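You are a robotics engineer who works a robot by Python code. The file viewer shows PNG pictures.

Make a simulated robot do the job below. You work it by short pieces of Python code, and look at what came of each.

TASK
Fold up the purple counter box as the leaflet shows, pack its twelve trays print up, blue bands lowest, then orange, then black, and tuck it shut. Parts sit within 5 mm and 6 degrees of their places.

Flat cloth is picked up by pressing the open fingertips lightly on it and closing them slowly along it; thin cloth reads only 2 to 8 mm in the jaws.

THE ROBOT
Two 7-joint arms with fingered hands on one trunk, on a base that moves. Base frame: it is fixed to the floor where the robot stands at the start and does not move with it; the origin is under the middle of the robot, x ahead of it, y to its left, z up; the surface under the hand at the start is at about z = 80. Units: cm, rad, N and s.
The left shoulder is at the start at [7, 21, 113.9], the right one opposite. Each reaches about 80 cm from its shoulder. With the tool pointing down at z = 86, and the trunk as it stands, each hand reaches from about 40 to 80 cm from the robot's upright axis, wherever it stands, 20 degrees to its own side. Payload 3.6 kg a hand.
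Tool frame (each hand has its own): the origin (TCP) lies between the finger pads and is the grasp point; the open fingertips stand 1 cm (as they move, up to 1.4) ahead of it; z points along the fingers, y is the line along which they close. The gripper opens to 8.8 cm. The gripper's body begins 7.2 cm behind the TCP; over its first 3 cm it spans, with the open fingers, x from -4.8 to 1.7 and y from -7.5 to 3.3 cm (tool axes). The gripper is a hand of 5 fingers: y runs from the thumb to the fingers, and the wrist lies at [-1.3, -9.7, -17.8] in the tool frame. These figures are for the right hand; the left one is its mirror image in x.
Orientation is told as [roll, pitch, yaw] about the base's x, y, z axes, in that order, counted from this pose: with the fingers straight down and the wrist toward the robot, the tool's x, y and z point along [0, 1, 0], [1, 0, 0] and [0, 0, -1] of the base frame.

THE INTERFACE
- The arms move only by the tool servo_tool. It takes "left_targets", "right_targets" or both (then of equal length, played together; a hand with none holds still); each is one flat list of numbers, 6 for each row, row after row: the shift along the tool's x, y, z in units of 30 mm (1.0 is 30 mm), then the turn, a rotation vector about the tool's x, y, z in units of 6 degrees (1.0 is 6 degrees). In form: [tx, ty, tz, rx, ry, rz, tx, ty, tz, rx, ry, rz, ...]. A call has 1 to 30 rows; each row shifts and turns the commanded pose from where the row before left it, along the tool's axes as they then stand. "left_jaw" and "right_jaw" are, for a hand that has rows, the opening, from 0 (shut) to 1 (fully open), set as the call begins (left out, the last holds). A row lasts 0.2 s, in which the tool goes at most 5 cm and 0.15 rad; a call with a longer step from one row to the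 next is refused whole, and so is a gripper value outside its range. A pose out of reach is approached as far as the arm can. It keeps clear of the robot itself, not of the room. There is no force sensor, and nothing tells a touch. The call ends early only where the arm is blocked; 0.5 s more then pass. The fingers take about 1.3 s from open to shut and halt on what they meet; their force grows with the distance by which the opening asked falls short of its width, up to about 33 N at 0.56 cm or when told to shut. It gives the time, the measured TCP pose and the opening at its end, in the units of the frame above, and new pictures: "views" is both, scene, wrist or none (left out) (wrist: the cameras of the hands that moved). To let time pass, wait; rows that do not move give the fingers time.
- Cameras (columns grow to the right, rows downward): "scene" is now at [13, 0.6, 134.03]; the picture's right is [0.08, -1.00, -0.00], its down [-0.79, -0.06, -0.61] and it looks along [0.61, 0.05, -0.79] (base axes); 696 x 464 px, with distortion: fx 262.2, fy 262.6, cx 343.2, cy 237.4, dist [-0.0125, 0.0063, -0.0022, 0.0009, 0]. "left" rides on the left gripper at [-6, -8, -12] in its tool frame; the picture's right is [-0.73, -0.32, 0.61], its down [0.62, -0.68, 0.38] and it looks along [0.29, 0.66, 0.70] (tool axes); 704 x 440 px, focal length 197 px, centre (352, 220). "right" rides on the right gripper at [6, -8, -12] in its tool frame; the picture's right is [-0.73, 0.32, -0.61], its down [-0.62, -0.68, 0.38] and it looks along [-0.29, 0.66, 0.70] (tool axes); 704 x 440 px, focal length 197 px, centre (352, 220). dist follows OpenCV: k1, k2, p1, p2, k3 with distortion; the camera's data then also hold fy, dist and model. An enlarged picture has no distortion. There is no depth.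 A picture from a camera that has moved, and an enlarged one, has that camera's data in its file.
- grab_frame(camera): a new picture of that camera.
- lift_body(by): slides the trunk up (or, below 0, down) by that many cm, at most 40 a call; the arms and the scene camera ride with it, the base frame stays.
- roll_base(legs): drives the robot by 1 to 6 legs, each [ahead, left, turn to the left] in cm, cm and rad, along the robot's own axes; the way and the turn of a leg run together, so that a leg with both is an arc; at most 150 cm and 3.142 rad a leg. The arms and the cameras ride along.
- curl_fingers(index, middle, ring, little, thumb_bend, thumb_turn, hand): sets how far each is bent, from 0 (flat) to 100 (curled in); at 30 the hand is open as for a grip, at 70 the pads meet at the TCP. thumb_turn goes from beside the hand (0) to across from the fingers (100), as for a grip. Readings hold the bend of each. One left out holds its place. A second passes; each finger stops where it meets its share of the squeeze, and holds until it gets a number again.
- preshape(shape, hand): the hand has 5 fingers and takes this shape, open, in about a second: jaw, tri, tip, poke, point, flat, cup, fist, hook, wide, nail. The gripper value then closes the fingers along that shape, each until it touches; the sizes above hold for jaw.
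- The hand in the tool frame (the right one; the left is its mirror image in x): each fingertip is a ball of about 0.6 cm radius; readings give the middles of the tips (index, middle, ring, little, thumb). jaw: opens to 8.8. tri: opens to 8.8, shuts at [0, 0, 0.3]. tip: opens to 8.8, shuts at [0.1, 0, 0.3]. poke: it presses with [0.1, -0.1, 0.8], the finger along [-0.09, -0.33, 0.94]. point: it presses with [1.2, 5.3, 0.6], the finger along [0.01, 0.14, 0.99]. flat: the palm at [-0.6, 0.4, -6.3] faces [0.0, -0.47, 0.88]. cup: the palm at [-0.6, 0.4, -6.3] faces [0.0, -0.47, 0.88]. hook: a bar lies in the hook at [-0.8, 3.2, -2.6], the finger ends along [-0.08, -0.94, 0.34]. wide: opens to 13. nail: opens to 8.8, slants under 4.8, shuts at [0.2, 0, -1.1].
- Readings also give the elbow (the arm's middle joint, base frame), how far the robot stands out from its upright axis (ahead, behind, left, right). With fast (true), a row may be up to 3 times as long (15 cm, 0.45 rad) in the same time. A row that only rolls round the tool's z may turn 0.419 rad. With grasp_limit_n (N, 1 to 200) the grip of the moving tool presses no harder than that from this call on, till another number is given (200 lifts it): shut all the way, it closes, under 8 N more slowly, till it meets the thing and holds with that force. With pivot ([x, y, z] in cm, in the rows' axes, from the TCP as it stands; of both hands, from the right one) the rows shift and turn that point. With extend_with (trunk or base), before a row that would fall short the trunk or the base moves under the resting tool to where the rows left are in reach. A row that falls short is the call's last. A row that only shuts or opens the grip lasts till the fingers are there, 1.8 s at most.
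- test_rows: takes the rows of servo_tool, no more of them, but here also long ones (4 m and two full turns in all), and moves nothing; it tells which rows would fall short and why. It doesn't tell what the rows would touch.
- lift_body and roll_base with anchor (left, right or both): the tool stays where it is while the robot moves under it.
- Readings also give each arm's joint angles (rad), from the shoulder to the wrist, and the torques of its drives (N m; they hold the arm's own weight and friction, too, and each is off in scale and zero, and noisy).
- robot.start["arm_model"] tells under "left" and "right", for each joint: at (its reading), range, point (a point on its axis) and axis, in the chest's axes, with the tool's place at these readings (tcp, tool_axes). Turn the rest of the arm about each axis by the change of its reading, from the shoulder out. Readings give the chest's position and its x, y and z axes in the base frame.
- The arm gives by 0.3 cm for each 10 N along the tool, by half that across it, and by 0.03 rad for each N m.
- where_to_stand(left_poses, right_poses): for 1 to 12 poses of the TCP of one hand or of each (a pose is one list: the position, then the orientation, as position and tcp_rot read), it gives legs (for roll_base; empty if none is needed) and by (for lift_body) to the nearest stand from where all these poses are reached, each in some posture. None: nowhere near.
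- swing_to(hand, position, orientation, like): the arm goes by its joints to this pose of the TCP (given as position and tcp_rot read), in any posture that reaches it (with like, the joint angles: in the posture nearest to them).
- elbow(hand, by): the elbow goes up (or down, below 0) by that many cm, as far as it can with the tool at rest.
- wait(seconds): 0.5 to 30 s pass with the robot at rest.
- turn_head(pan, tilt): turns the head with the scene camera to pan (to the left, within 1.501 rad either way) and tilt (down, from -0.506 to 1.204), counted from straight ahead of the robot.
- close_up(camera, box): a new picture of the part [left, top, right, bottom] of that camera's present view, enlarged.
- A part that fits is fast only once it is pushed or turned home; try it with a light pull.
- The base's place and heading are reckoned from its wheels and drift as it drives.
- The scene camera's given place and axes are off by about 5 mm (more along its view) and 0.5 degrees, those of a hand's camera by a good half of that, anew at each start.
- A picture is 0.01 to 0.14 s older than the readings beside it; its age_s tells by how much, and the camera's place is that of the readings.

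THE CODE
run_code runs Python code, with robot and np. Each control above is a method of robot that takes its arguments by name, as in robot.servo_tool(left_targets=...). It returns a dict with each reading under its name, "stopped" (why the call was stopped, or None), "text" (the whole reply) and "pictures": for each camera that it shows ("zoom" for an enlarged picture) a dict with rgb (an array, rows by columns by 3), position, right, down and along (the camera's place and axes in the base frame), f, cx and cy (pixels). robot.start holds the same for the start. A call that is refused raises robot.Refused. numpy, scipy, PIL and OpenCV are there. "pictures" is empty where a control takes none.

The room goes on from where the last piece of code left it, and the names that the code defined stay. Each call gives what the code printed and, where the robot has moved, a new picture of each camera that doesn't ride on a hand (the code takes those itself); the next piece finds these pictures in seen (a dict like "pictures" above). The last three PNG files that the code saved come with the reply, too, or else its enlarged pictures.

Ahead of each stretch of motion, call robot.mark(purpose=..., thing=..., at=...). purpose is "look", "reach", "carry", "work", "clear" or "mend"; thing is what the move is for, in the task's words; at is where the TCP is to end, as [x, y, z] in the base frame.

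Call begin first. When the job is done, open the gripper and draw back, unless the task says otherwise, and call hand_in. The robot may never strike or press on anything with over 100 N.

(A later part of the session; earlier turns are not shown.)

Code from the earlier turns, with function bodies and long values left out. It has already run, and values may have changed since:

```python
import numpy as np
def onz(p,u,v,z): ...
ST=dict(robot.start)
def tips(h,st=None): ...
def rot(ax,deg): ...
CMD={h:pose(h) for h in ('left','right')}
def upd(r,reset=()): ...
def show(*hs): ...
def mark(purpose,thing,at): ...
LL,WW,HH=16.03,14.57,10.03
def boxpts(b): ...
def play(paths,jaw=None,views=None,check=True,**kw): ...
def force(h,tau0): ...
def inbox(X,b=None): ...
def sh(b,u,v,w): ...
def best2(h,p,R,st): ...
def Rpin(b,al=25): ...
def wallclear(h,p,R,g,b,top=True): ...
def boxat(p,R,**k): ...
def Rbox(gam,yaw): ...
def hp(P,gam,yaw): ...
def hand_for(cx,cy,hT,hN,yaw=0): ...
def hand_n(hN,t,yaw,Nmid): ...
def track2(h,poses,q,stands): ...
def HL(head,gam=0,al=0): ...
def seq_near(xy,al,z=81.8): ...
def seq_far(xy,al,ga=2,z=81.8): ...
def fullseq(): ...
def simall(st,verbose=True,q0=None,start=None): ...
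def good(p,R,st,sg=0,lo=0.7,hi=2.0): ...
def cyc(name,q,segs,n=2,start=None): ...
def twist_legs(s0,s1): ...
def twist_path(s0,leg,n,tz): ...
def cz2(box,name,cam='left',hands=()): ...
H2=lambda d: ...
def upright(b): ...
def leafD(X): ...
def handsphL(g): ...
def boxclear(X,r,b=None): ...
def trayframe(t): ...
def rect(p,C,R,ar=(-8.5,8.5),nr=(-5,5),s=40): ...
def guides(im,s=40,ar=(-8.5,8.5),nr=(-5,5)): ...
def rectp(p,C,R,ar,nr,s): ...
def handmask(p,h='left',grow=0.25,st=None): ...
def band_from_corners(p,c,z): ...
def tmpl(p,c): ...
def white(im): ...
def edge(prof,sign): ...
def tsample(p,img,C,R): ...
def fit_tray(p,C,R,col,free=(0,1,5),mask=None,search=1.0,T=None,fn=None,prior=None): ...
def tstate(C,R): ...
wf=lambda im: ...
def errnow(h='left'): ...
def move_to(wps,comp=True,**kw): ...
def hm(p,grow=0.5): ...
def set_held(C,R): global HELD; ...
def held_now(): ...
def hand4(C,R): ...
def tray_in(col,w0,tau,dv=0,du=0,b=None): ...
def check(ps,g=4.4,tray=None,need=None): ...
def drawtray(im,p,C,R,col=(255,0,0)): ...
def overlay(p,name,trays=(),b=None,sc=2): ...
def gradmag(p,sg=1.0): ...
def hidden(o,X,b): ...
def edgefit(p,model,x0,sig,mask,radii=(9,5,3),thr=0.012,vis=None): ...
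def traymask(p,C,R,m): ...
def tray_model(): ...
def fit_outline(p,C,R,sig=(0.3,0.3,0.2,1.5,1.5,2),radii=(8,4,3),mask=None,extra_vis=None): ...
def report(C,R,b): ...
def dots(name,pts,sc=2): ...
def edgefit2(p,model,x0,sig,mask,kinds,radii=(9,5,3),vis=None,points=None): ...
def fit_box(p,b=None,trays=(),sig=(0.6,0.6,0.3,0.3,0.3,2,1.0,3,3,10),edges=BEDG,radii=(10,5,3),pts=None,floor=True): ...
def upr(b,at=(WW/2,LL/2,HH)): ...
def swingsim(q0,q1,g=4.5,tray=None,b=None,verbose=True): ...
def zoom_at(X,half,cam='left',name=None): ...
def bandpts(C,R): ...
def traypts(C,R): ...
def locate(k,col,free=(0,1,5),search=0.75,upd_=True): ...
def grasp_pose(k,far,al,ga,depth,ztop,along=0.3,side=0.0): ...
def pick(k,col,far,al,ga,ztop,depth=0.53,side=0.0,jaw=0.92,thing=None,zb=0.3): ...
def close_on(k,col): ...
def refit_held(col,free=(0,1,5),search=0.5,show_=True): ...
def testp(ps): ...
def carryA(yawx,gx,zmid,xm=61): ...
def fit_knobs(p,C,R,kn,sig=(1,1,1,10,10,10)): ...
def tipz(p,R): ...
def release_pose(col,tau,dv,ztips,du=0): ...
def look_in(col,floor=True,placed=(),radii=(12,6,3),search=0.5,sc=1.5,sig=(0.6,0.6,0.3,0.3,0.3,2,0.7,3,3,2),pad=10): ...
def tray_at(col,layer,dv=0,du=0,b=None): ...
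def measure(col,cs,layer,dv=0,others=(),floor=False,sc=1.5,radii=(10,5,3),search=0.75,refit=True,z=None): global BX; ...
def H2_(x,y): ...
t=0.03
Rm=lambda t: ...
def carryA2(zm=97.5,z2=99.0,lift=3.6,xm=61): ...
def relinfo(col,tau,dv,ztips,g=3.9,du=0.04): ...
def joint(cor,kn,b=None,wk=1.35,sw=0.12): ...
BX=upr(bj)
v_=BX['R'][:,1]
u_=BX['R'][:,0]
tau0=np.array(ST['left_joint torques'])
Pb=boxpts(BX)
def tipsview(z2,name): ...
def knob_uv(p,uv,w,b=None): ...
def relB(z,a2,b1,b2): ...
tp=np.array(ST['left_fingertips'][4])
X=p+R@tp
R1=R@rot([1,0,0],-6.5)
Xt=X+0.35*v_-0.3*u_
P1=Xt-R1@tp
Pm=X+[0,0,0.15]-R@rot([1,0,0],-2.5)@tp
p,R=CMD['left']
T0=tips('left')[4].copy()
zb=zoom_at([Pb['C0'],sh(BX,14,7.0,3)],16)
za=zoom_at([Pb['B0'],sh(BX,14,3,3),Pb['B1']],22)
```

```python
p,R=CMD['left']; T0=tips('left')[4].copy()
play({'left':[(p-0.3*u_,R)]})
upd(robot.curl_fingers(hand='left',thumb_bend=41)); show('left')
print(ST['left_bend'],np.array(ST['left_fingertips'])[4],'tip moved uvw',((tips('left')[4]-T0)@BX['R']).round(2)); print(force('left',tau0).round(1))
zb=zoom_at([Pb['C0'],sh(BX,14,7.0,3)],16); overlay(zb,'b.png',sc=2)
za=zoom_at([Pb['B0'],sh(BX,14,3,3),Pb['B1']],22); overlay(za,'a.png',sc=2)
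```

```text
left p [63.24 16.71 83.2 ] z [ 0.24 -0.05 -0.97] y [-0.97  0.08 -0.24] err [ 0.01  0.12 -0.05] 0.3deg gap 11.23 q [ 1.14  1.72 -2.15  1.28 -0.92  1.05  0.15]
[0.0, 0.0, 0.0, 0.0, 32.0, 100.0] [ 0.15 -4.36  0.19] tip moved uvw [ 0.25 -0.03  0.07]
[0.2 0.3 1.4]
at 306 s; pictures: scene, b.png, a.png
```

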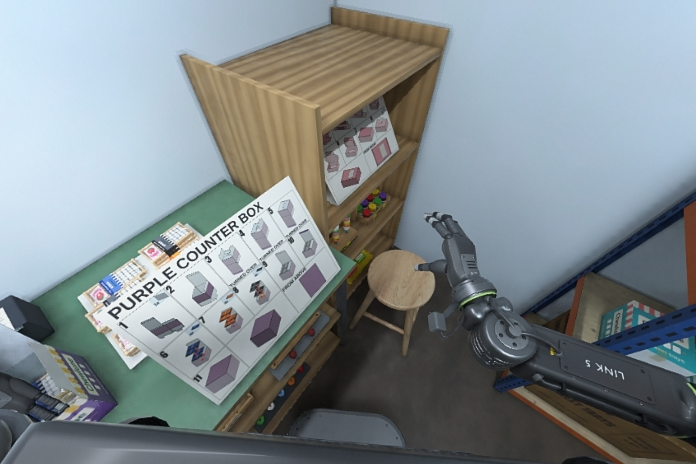

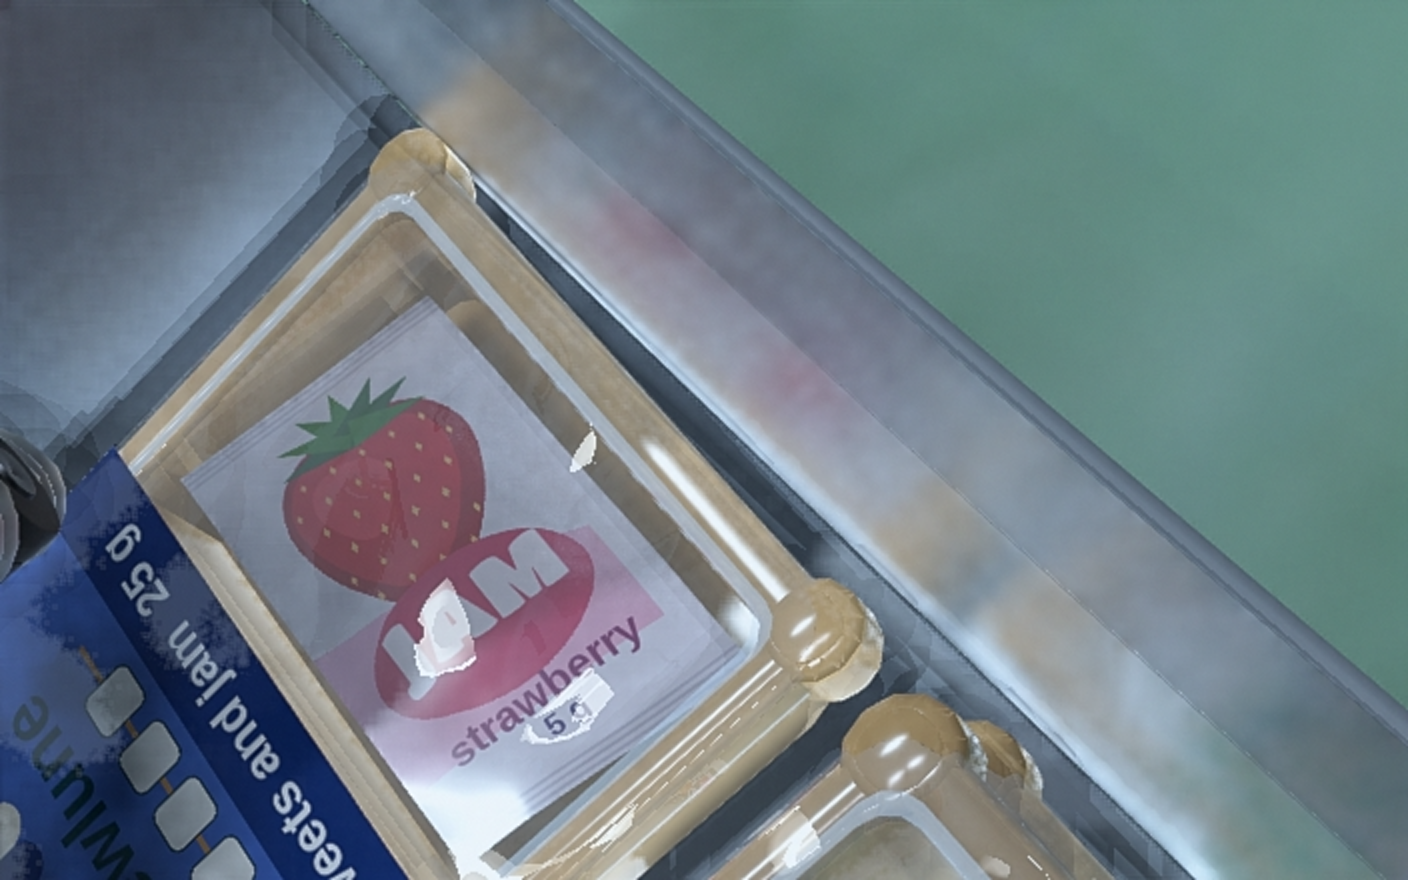

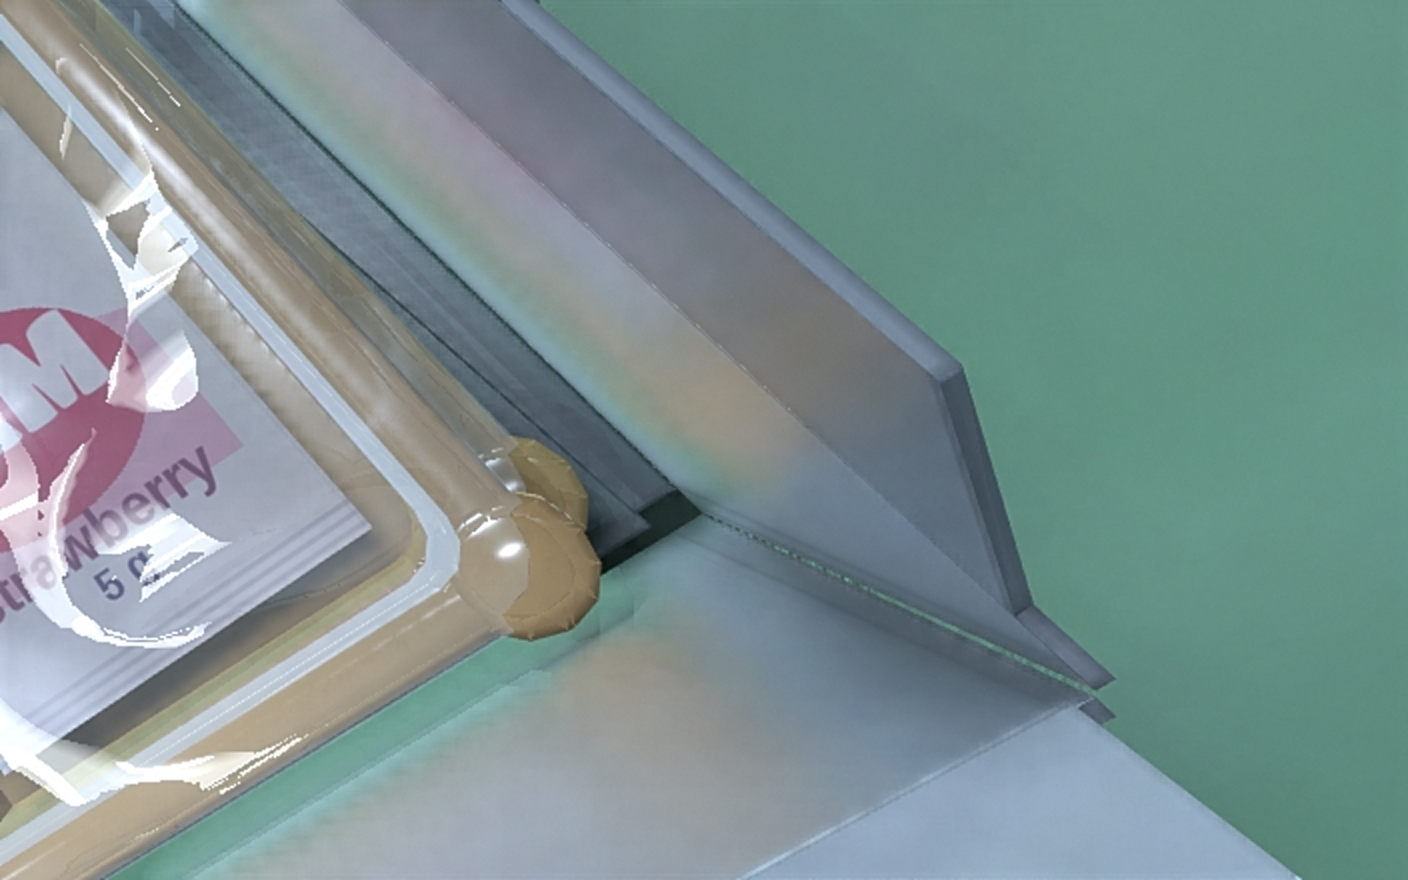

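```python
p,R=CMD['left']; e,E=errnow(); tp=np.array(ST['left_fingertips'][4]); X=p+R@tp; print(inbox(X+e).round(2),X+e)
R1=R@rot([1,0,0],-4); Xt=X-0.65*v_; Xt[2]=83.68; P1=Xt-R1@tp
print(inbox(P1+np.array(ST['left_fingertips'])@R1.T).round(2),P1)
o=check([(P1,R1),(P1+0.6*v_,R1)],4.3)
play({'left':[(p+[0,0,0.35],R),(P1+[0,0,0.75],R1),(P1+[0,0,0.3],R1),(P1,R1)]}); show('left')
print(ST['left_bend'],np.array(ST['left_fingertips'])[4],tips('left').round(2)); print(force('left',tau0).round(1))
T0=tips('left')[4].copy()
play({'left':[(P1+0.3*v_+0.1*u_,R1),(P1+0.55*v_+0.2*u_,R1)]}); show('left')
print(ST['left_bend'],np.array(ST['left_fingertips'])[4],'tip moved uvw',((tips('left')[4]-T0)@BX['R']).round(2)); print(force('left',tau0).round(1))
zb=zoom_at([Pb['C0'],sh(BX,14,7.0,3)],16); overlay(zb,'b.png',sc=2)
za=zoom_at([Pb['B0'],sh(BX,14,3,3),Pb['B1']],22); overlay(za,'a.png',sc=2)
```

```text
[7.6  1.63 3.77] [67.49 16.22 84.08]
[[ 8.88 13.72  3.38]
 [ 7.   14.42  2.8 ]
 [ 5.26 13.73  3.45]
 [ 3.47 12.44  4.92]
 [ 7.48  0.98  3.38]] [63.83 16.56 83.1 ]
rows 2 {'Kw': (0.4, 'th', 0), 'l': (1.4, 'cam', 0)} arm: m 0.27 clr 18.5 err 0.0 [ 1.14  1.65 -2.18  1.18 -0.84  1.13  0.09] [ 50.  18. 124.]
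left p [63.88 16.68 83.24] z [ 0.17 -0.05 -0.98] y [-0.98  0.08 -0.18] err [0.05 0.12 0.14] 0.2deg gap 11.39 q [ 1.13  1.64 -2.18  1.15 -0.82  1.14  0.07]
[0.0, 0.0, 0.0, 0.0, 32.0, 100.0] [ 0.66 -4.51  0.08] [[55.55 18.39 83.79]
 [54.73 16.56 83.21]
 [55.31 14.77 83.86]
 [56.48 12.91 85.34]
 [68.26 15.67 83.98]]
[ 0.5 -0.6 -0.8]
left p [63.19 16.7  83.23] z [ 0.17 -0.05 -0.98] y [-0.98  0.08 -0.18] err [-0.1  -0.09  0.13] 0.2deg gap 11.59 q [ 1.13  1.66 -2.17  1.18 -0.84  1.13  0.08]
[0.0, 0.0, 0.0, 0.0, 32.0, 100.0] [ 0.61 -4.56  0.11] tip moved uvw [ 0.02  0.64 -0.03]
[-0.3  0.1  0.4]
at 309 s; pictures: scene, b.png, a.png
```

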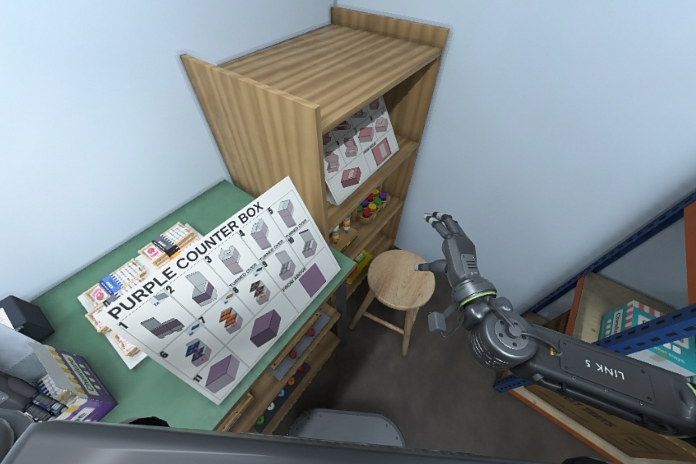

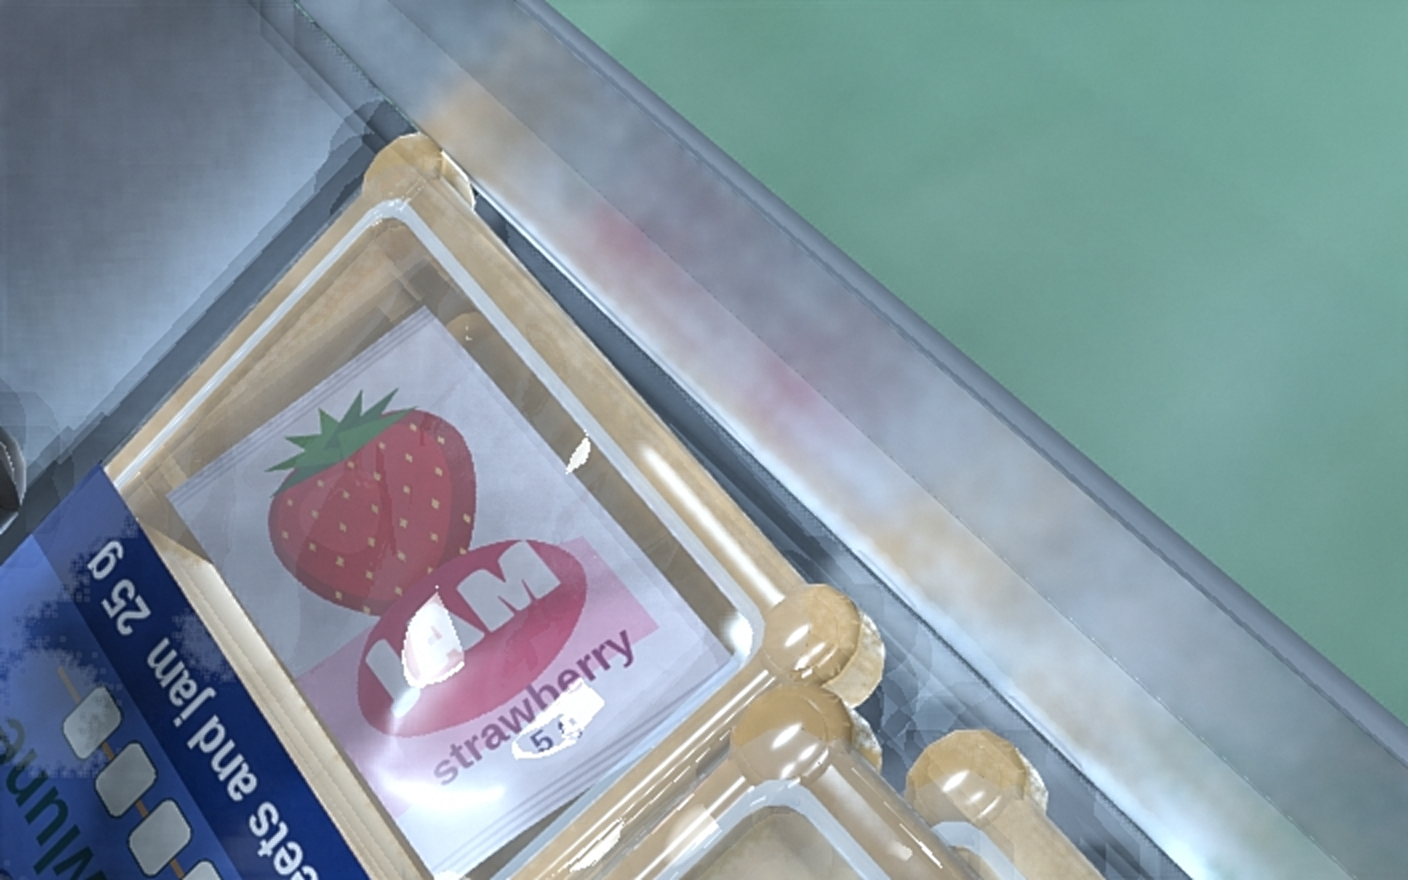

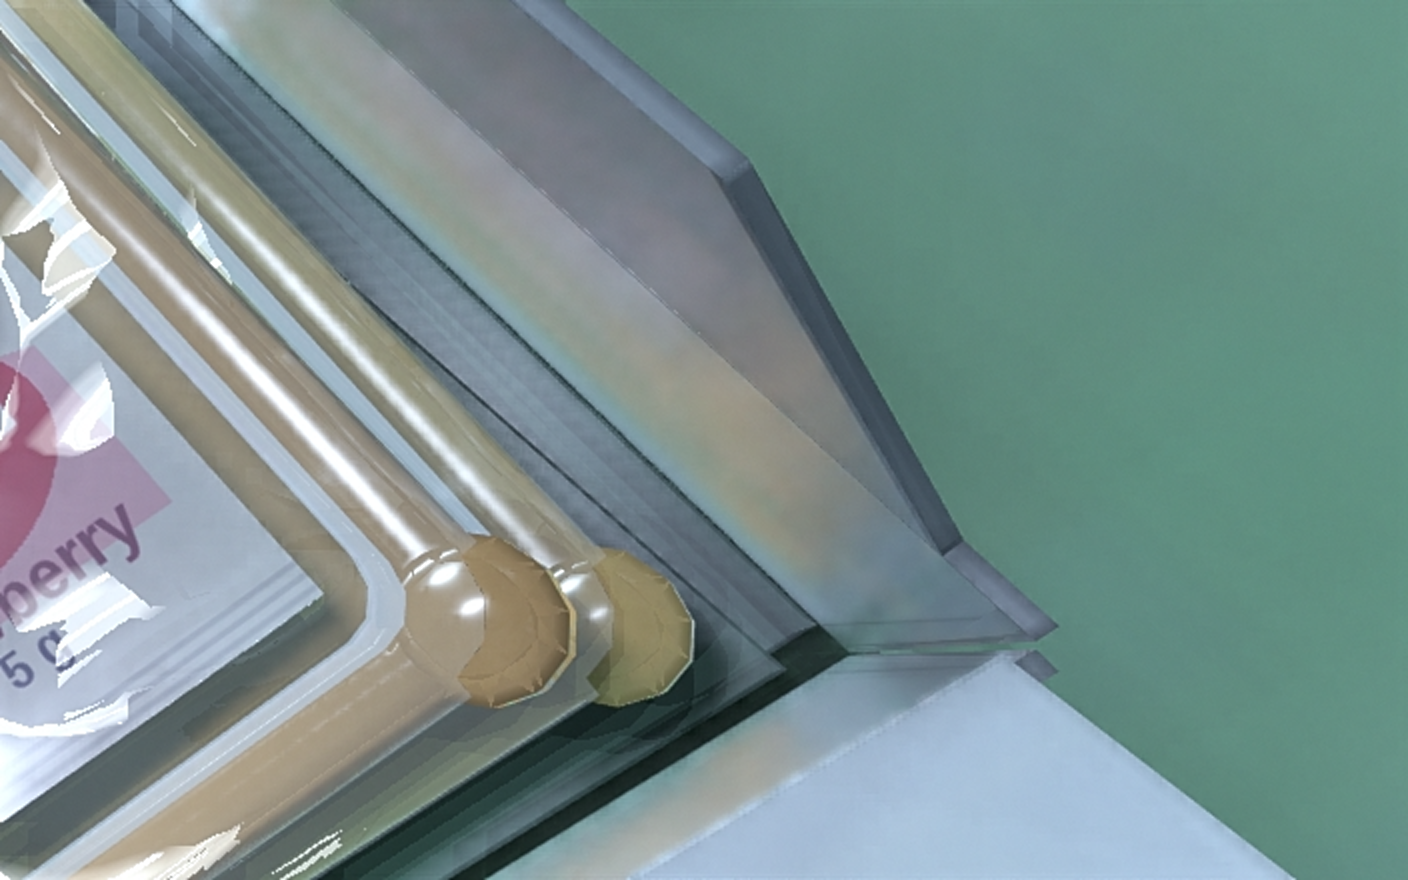

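```python
cor=[(za,(WW-t,t,0.0),H2_(849,654)),(za,(WW-t,t,HH),H2_(1025,650))]
kn=[('A2',za,(1,-1),H2_(487,621)),('A2',zb,(1,1),H2_(790,735)),('B1',zb,(1,-1),H2_(815,640)),('B1',zb,(1,1),H2_(410,176)),('A1',za,(1,-1),H2_(612,627)),('A1',zb,(1,1),H2_(965,781))]
Pb=boxpts(BX); zc=zoom_at([Pb['C1'],Pb['C0']],14); overlay(zc,'c.png',sc=2)
zd=zoom_at([Pb['A0'],Pb['A1'],sh(BX,0.5,1,3)],18); overlay(zd,'a.png',sc=2)
```

```text
at 309 s; pictures: c.png, a.png
```

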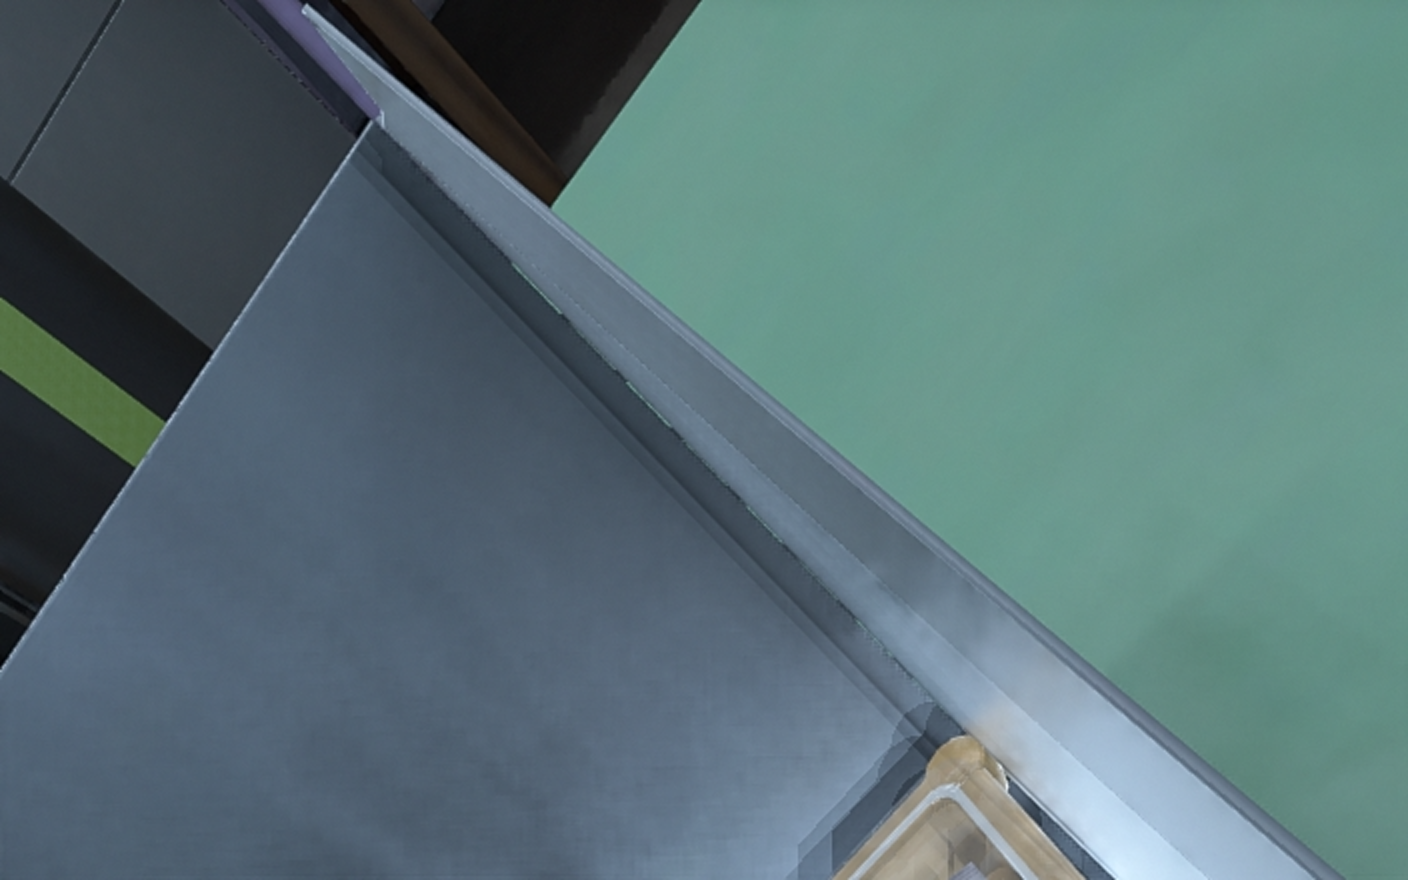

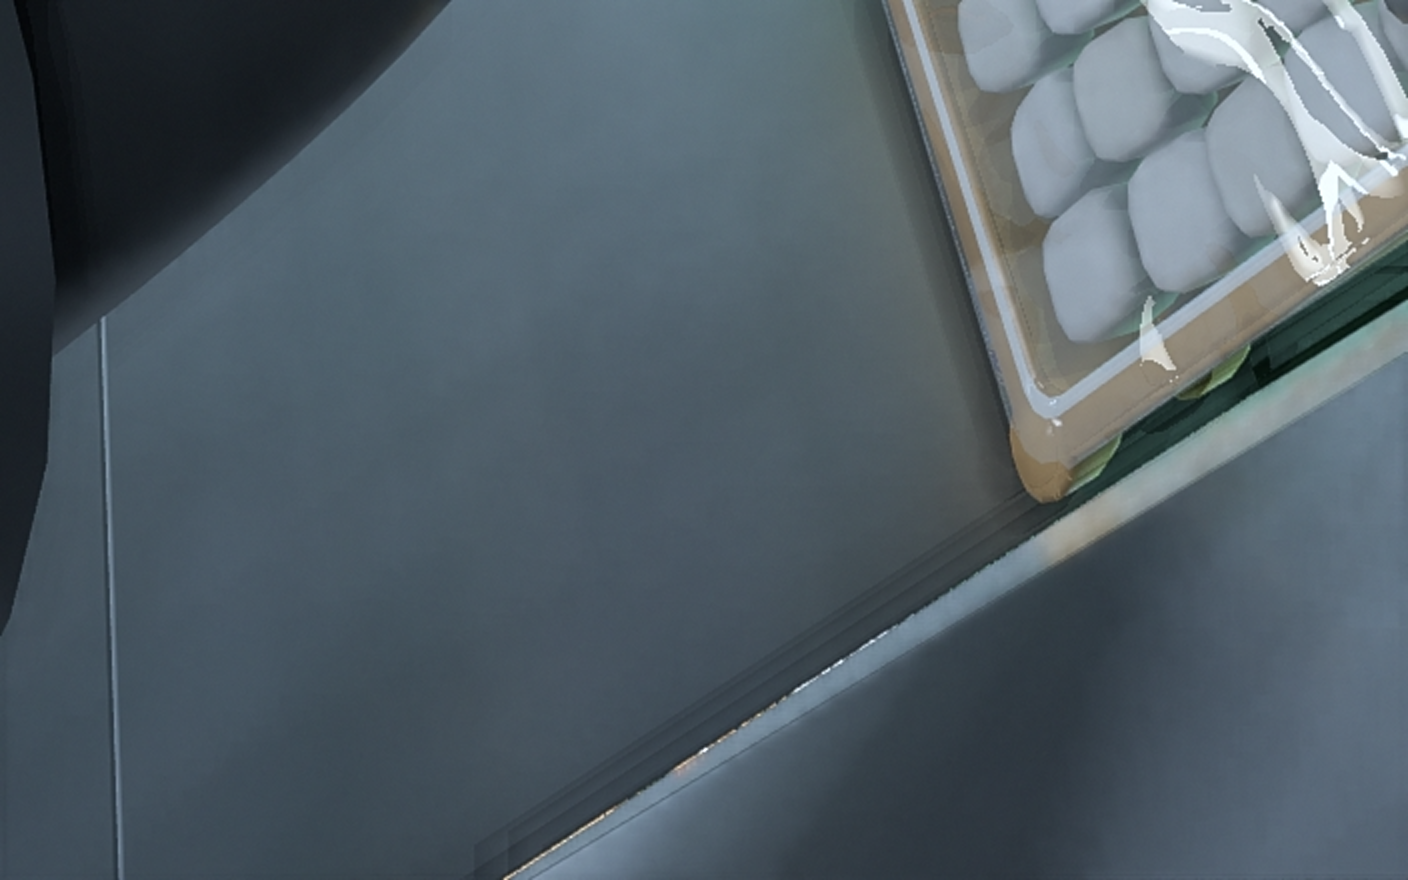

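```python
cor+=[(zc,(WW-t,LL-t,HH),H2_(372,122))]; kn+=[('A2',zd,(-1,-1),H2_(1045,452))]
bj=joint(cor,kn); print(bj['p'],bj['phi'])
```

```text
[-0.04 -0.1   0.08  0.05  0.27  0.05  0.07  0.09] {'A1': array([7.2 , 3.84, 0.63]), 'A2': array([6.75, 3.92, 2.16]), 'B1': array([ 7.41, 12.01, -0.46])}
[ 0.3 -0.6 -0.1  0.2 -0.1 -0.1 -0.3 -0.8  1.1  0.5  0.  -0.2 -0.   0.3 -0.3 -0.5  0.5  0.7 -1.1  0.5 -0.2  0.8 -1. ]
[68.58  8.44 80.34] 92.30523892538822
at 309 s; pictures: none, as the robot has not moved
```

```python
BX=upr(bj); BX['l']=-41; Pb=boxpts(BX)
p,R=CMD['left']; T0=tips('left')[4].copy()
play({'left':[(p+0.2*u_,R),(p+0.4*u_+0.03*v_,R)]}); show('left')
print(ST['left_bend'],np.array(ST['left_fingertips'])[4],'tip moved uvw',((tips('left')[4]-T0)@BX['R']).round(2)); print(force('left',tau0).round(1))
zb=zoom_at([Pb['C0'],sh(BX,14,7.0,3)],16); overlay(zb,'b.png',sc=2)
za=zoom_at([Pb['B0'],sh(BX,14,3,3),Pb['B1']],22); overlay(za,'a.png',sc=2)
```

```text
left p [63.12 17.15 83.12] z [ 0.17 -0.05 -0.98] y [-0.98  0.08 -0.18] err [-0.17 -0.04  0.02] 0.2deg gap 11.52 q [ 1.12  1.66 -2.18  1.18 -0.83  1.13  0.07]
[0.0, 0.0, 0.0, 0.0, 32.0, 100.0] [ 0.91 -4.47  0.1 ] tip moved uvw [ 0.15  0.2  -0.11]
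[-0.   0.7  0.6]
at 310 s; pictures: scene, b.png, a.png
```

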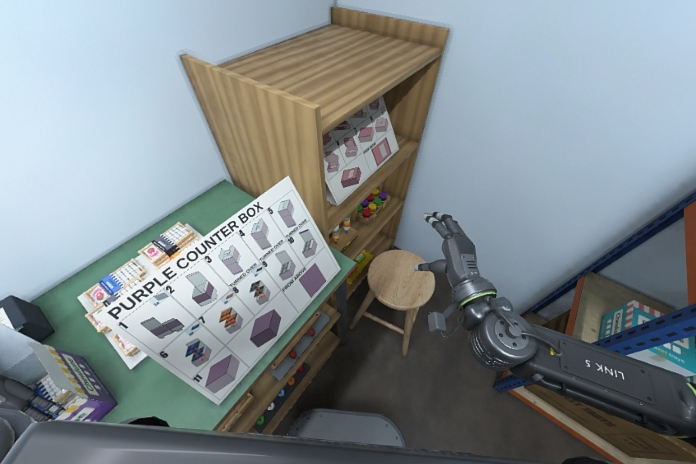

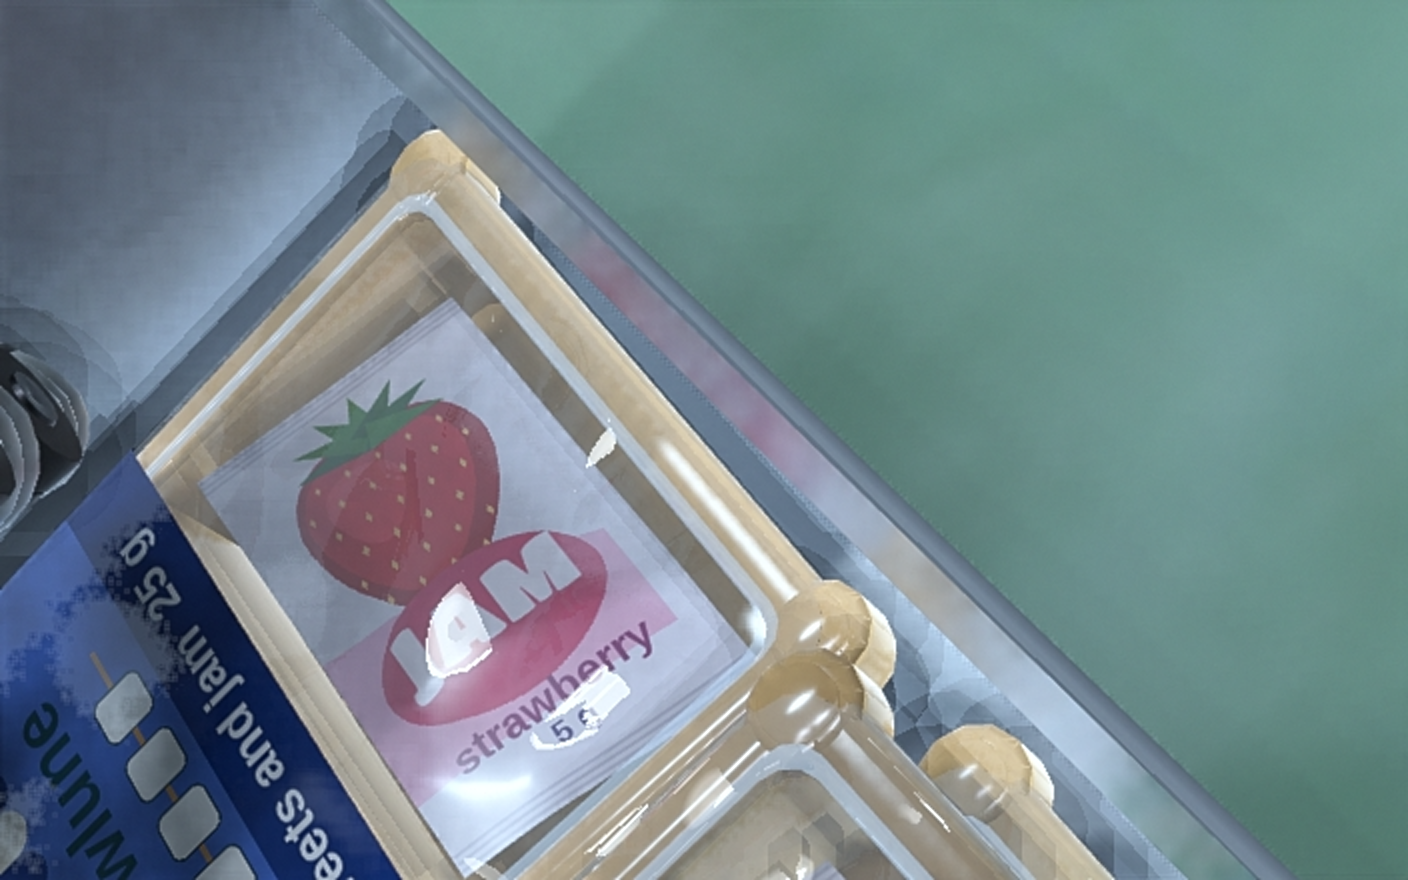

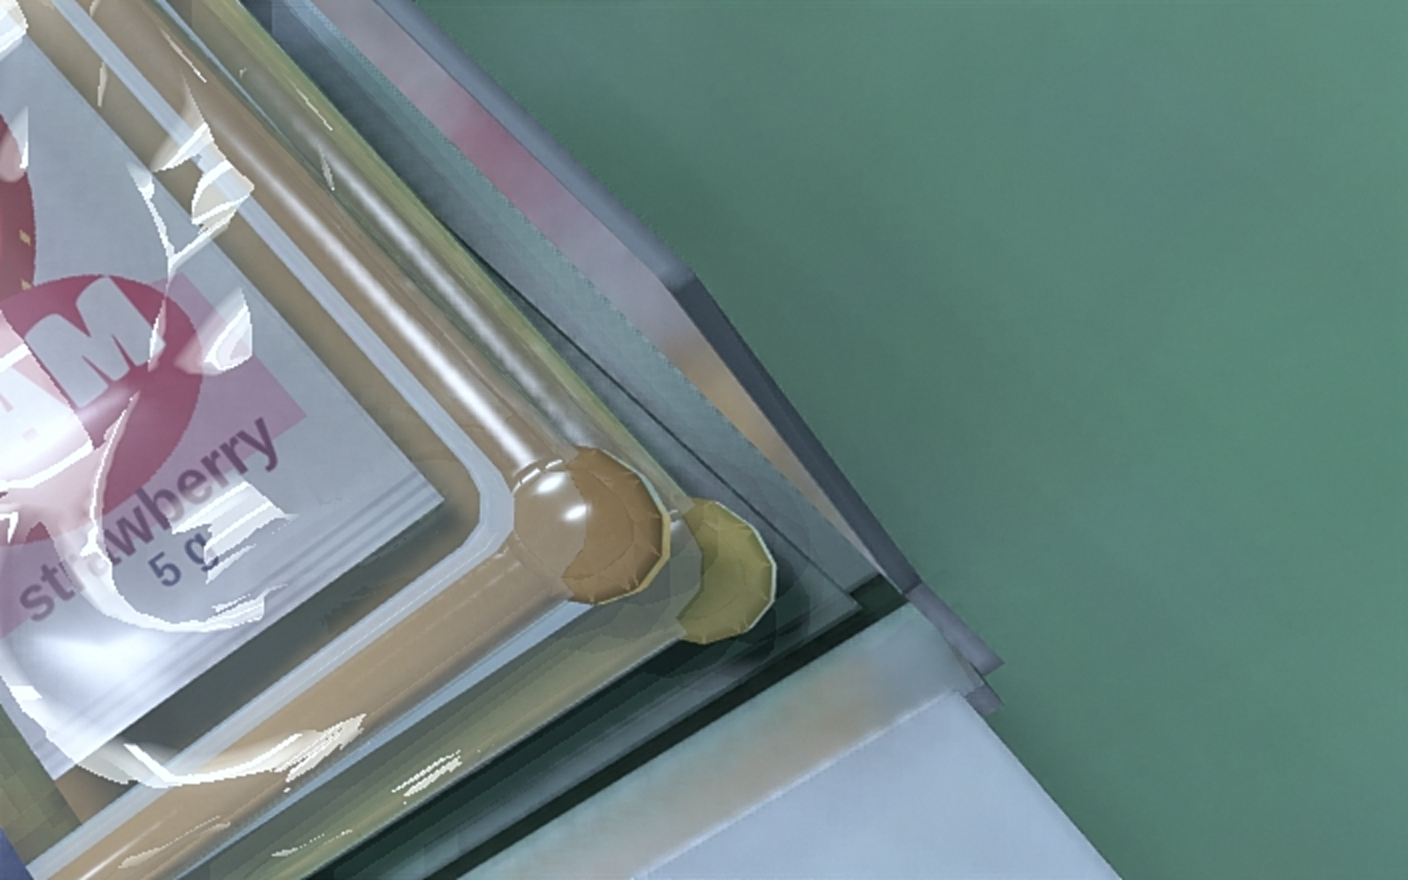

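```python
def relA(pairs):
    d=[knob_uv(z,H2_(*a2),1.42+1.625)-knob_uv(z,H2_(*a1),1.42) for z,a2,a1 in pairs]; print('A2-A1 at N end',np.array(d).round(2))
relA([(za,(589,526),(697,572)),(zb,(807,703),(978,772))])
zd=zoom_at([sh(BX,0.5,1,3),sh(BX,0.5,1,1.4)],18); overlay(zd,'a.png',sc=2)
```

```text
A2-A1 at N end [[-0.15  0.4 ]
 [-0.41  0.39]]
at 310 s; pictures: a.png
```

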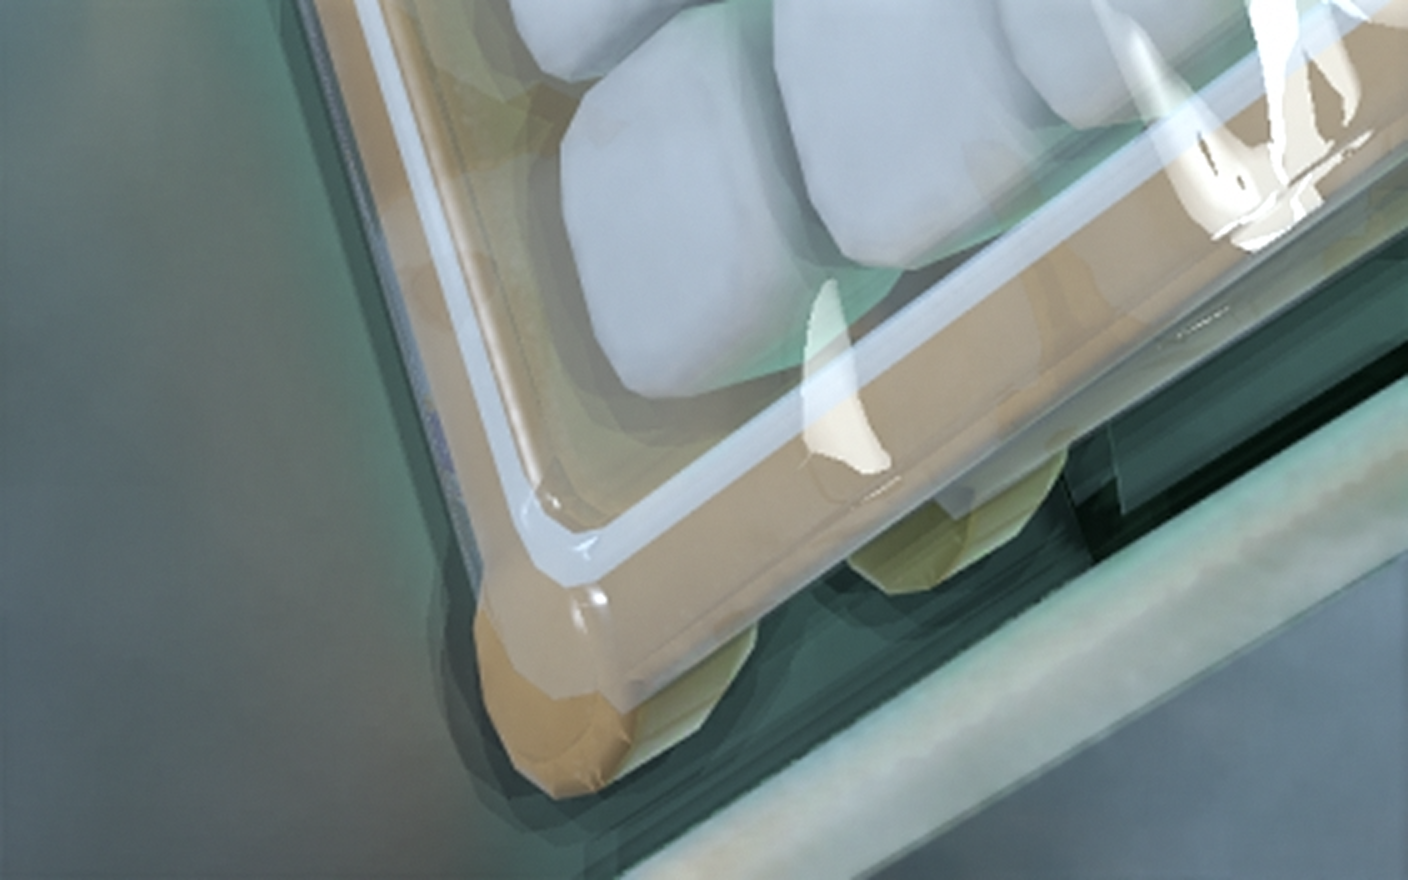

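```python
p,R=CMD['left']; T0=tips('left')[4].copy()
play({'left':[(p+0.28*u_,R)]}); show('left')
print(ST['left_bend'],np.array(ST['left_fingertips'])[4],'tip moved uvw',((tips('left')[4]-T0)@BX['R']).round(2)); print(force('left',tau0).round(1))
zb=zoom_at([Pb['C0'],sh(BX,14,7.0,3)],16); overlay(zb,'b.png',sc=2)
za=zoom_at([Pb['B0'],sh(BX,14,3,3),Pb['B1']],22); overlay(za,'a.png',sc=2)
```

```text
left p [63.26 17.56 83.11] z [ 0.17 -0.05 -0.98] y [-0.98  0.08 -0.18] err [-0.05  0.09  0.01] 0.1deg gap 11.6 q [ 1.12  1.66 -2.18  1.17 -0.82  1.13  0.06]
[0.0, 0.0, 0.0, 0.0, 32.0, 100.0] [ 0.81 -4.63  0.1 ] tip moved uvw [ 0.51 -0.28  0.01]
[0.1 0.6 1.9]
at 310 s; pictures: scene, b.png, a.png
```

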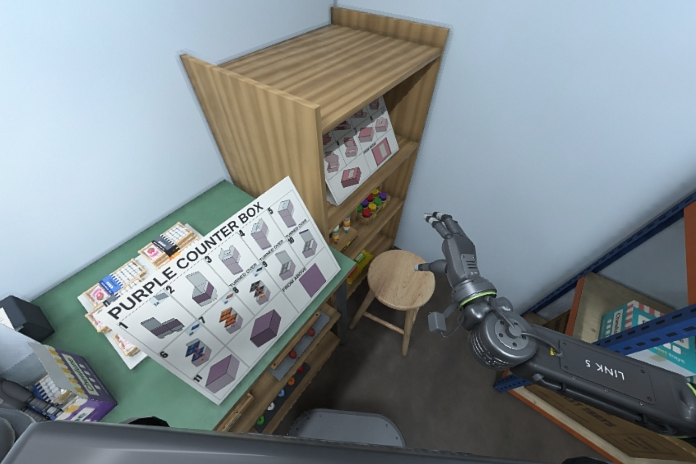

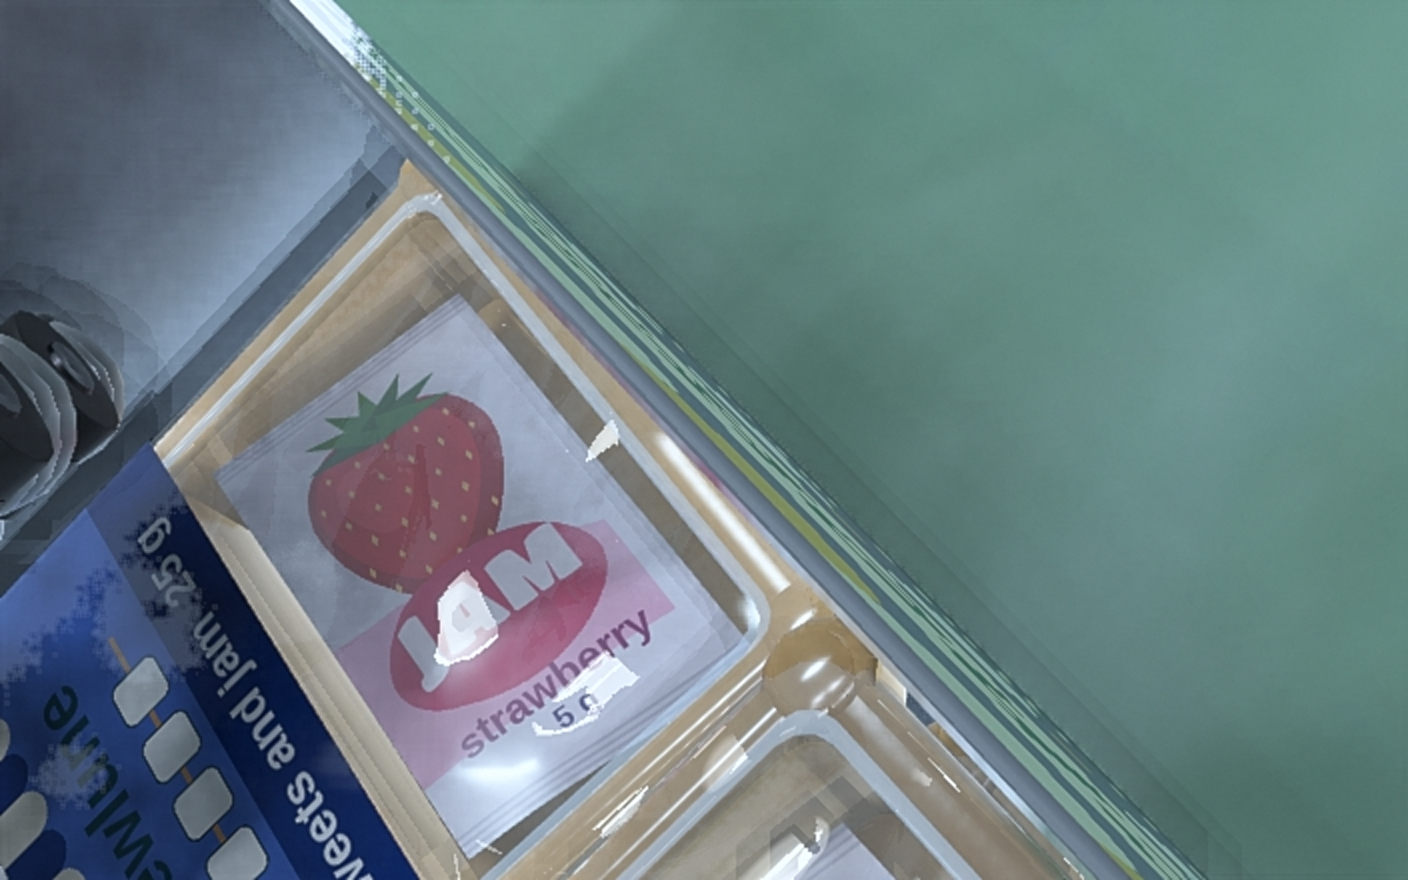

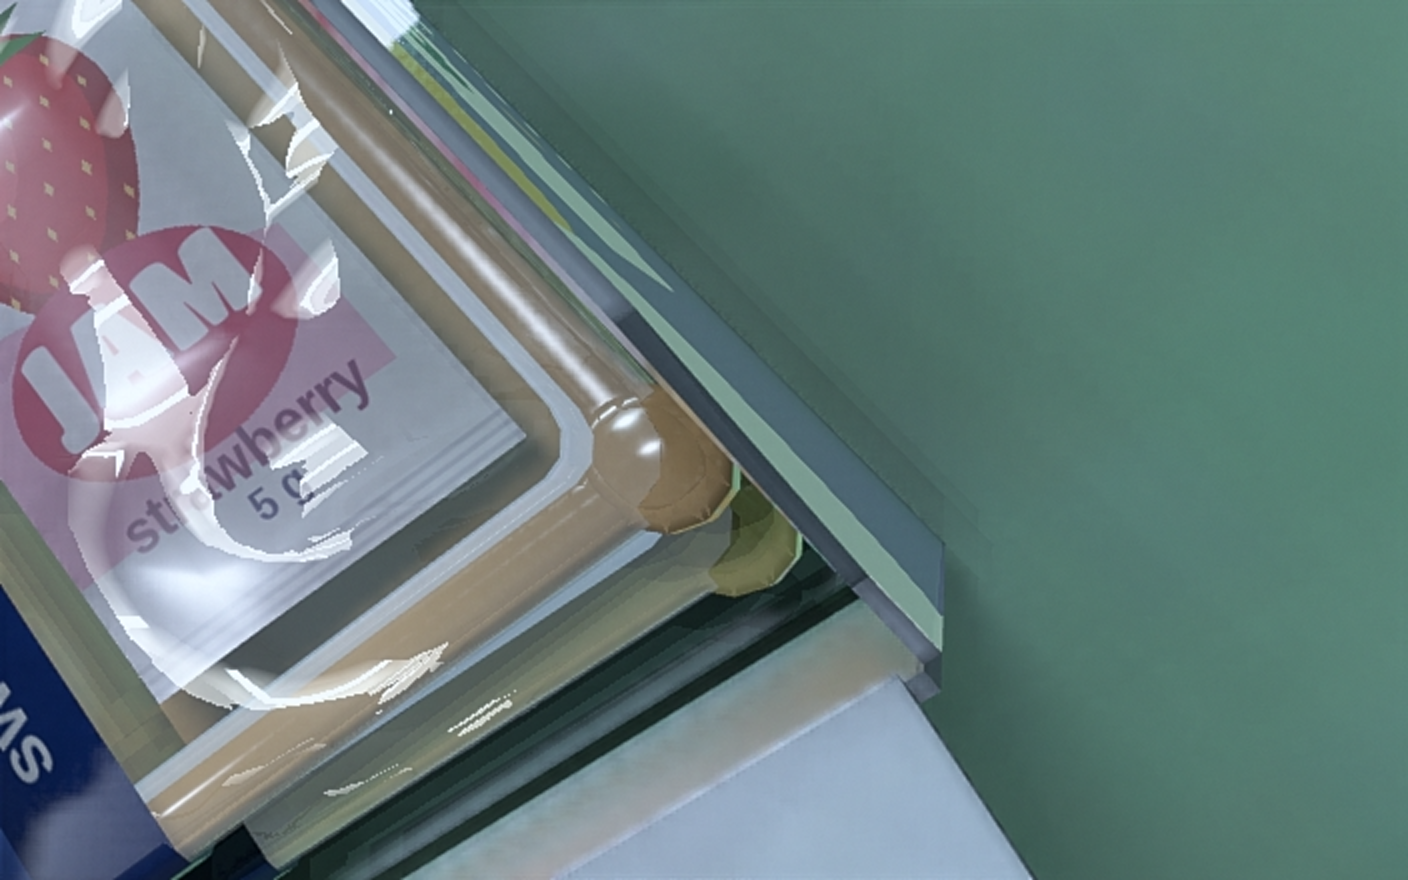

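```python
relA([(za,(663,458),(728,528))])
k1=inbox(onz(za,*H2_(663,458),BX['p'][2]+3.05)); k2=inbox(onz(zb,*H2_(820,668),BX['p'][2]+3.05)); d=k2-k1; print(k1,k2,'yaw',np.degrees(np.arctan2(-d[0],d[1])))
print(knob_uv(za,H2_(728,528),1.42))
z=zoom_at(np.vstack([traypts(*tray_at('A',1)),traypts(*tray_at('B',0))]),15); overlay(z,'a.png',[tray_at('A',1),tray_at('B',0)],BX,sc=2)
```

```text
A2-A1 at N end [[0.13 0.41]]
[13.8   1.22  3.05] [13.49  7.63  3.05] yaw 2.7340765826902147
[13.72  0.81]
at 310 s; pictures: a.png
```

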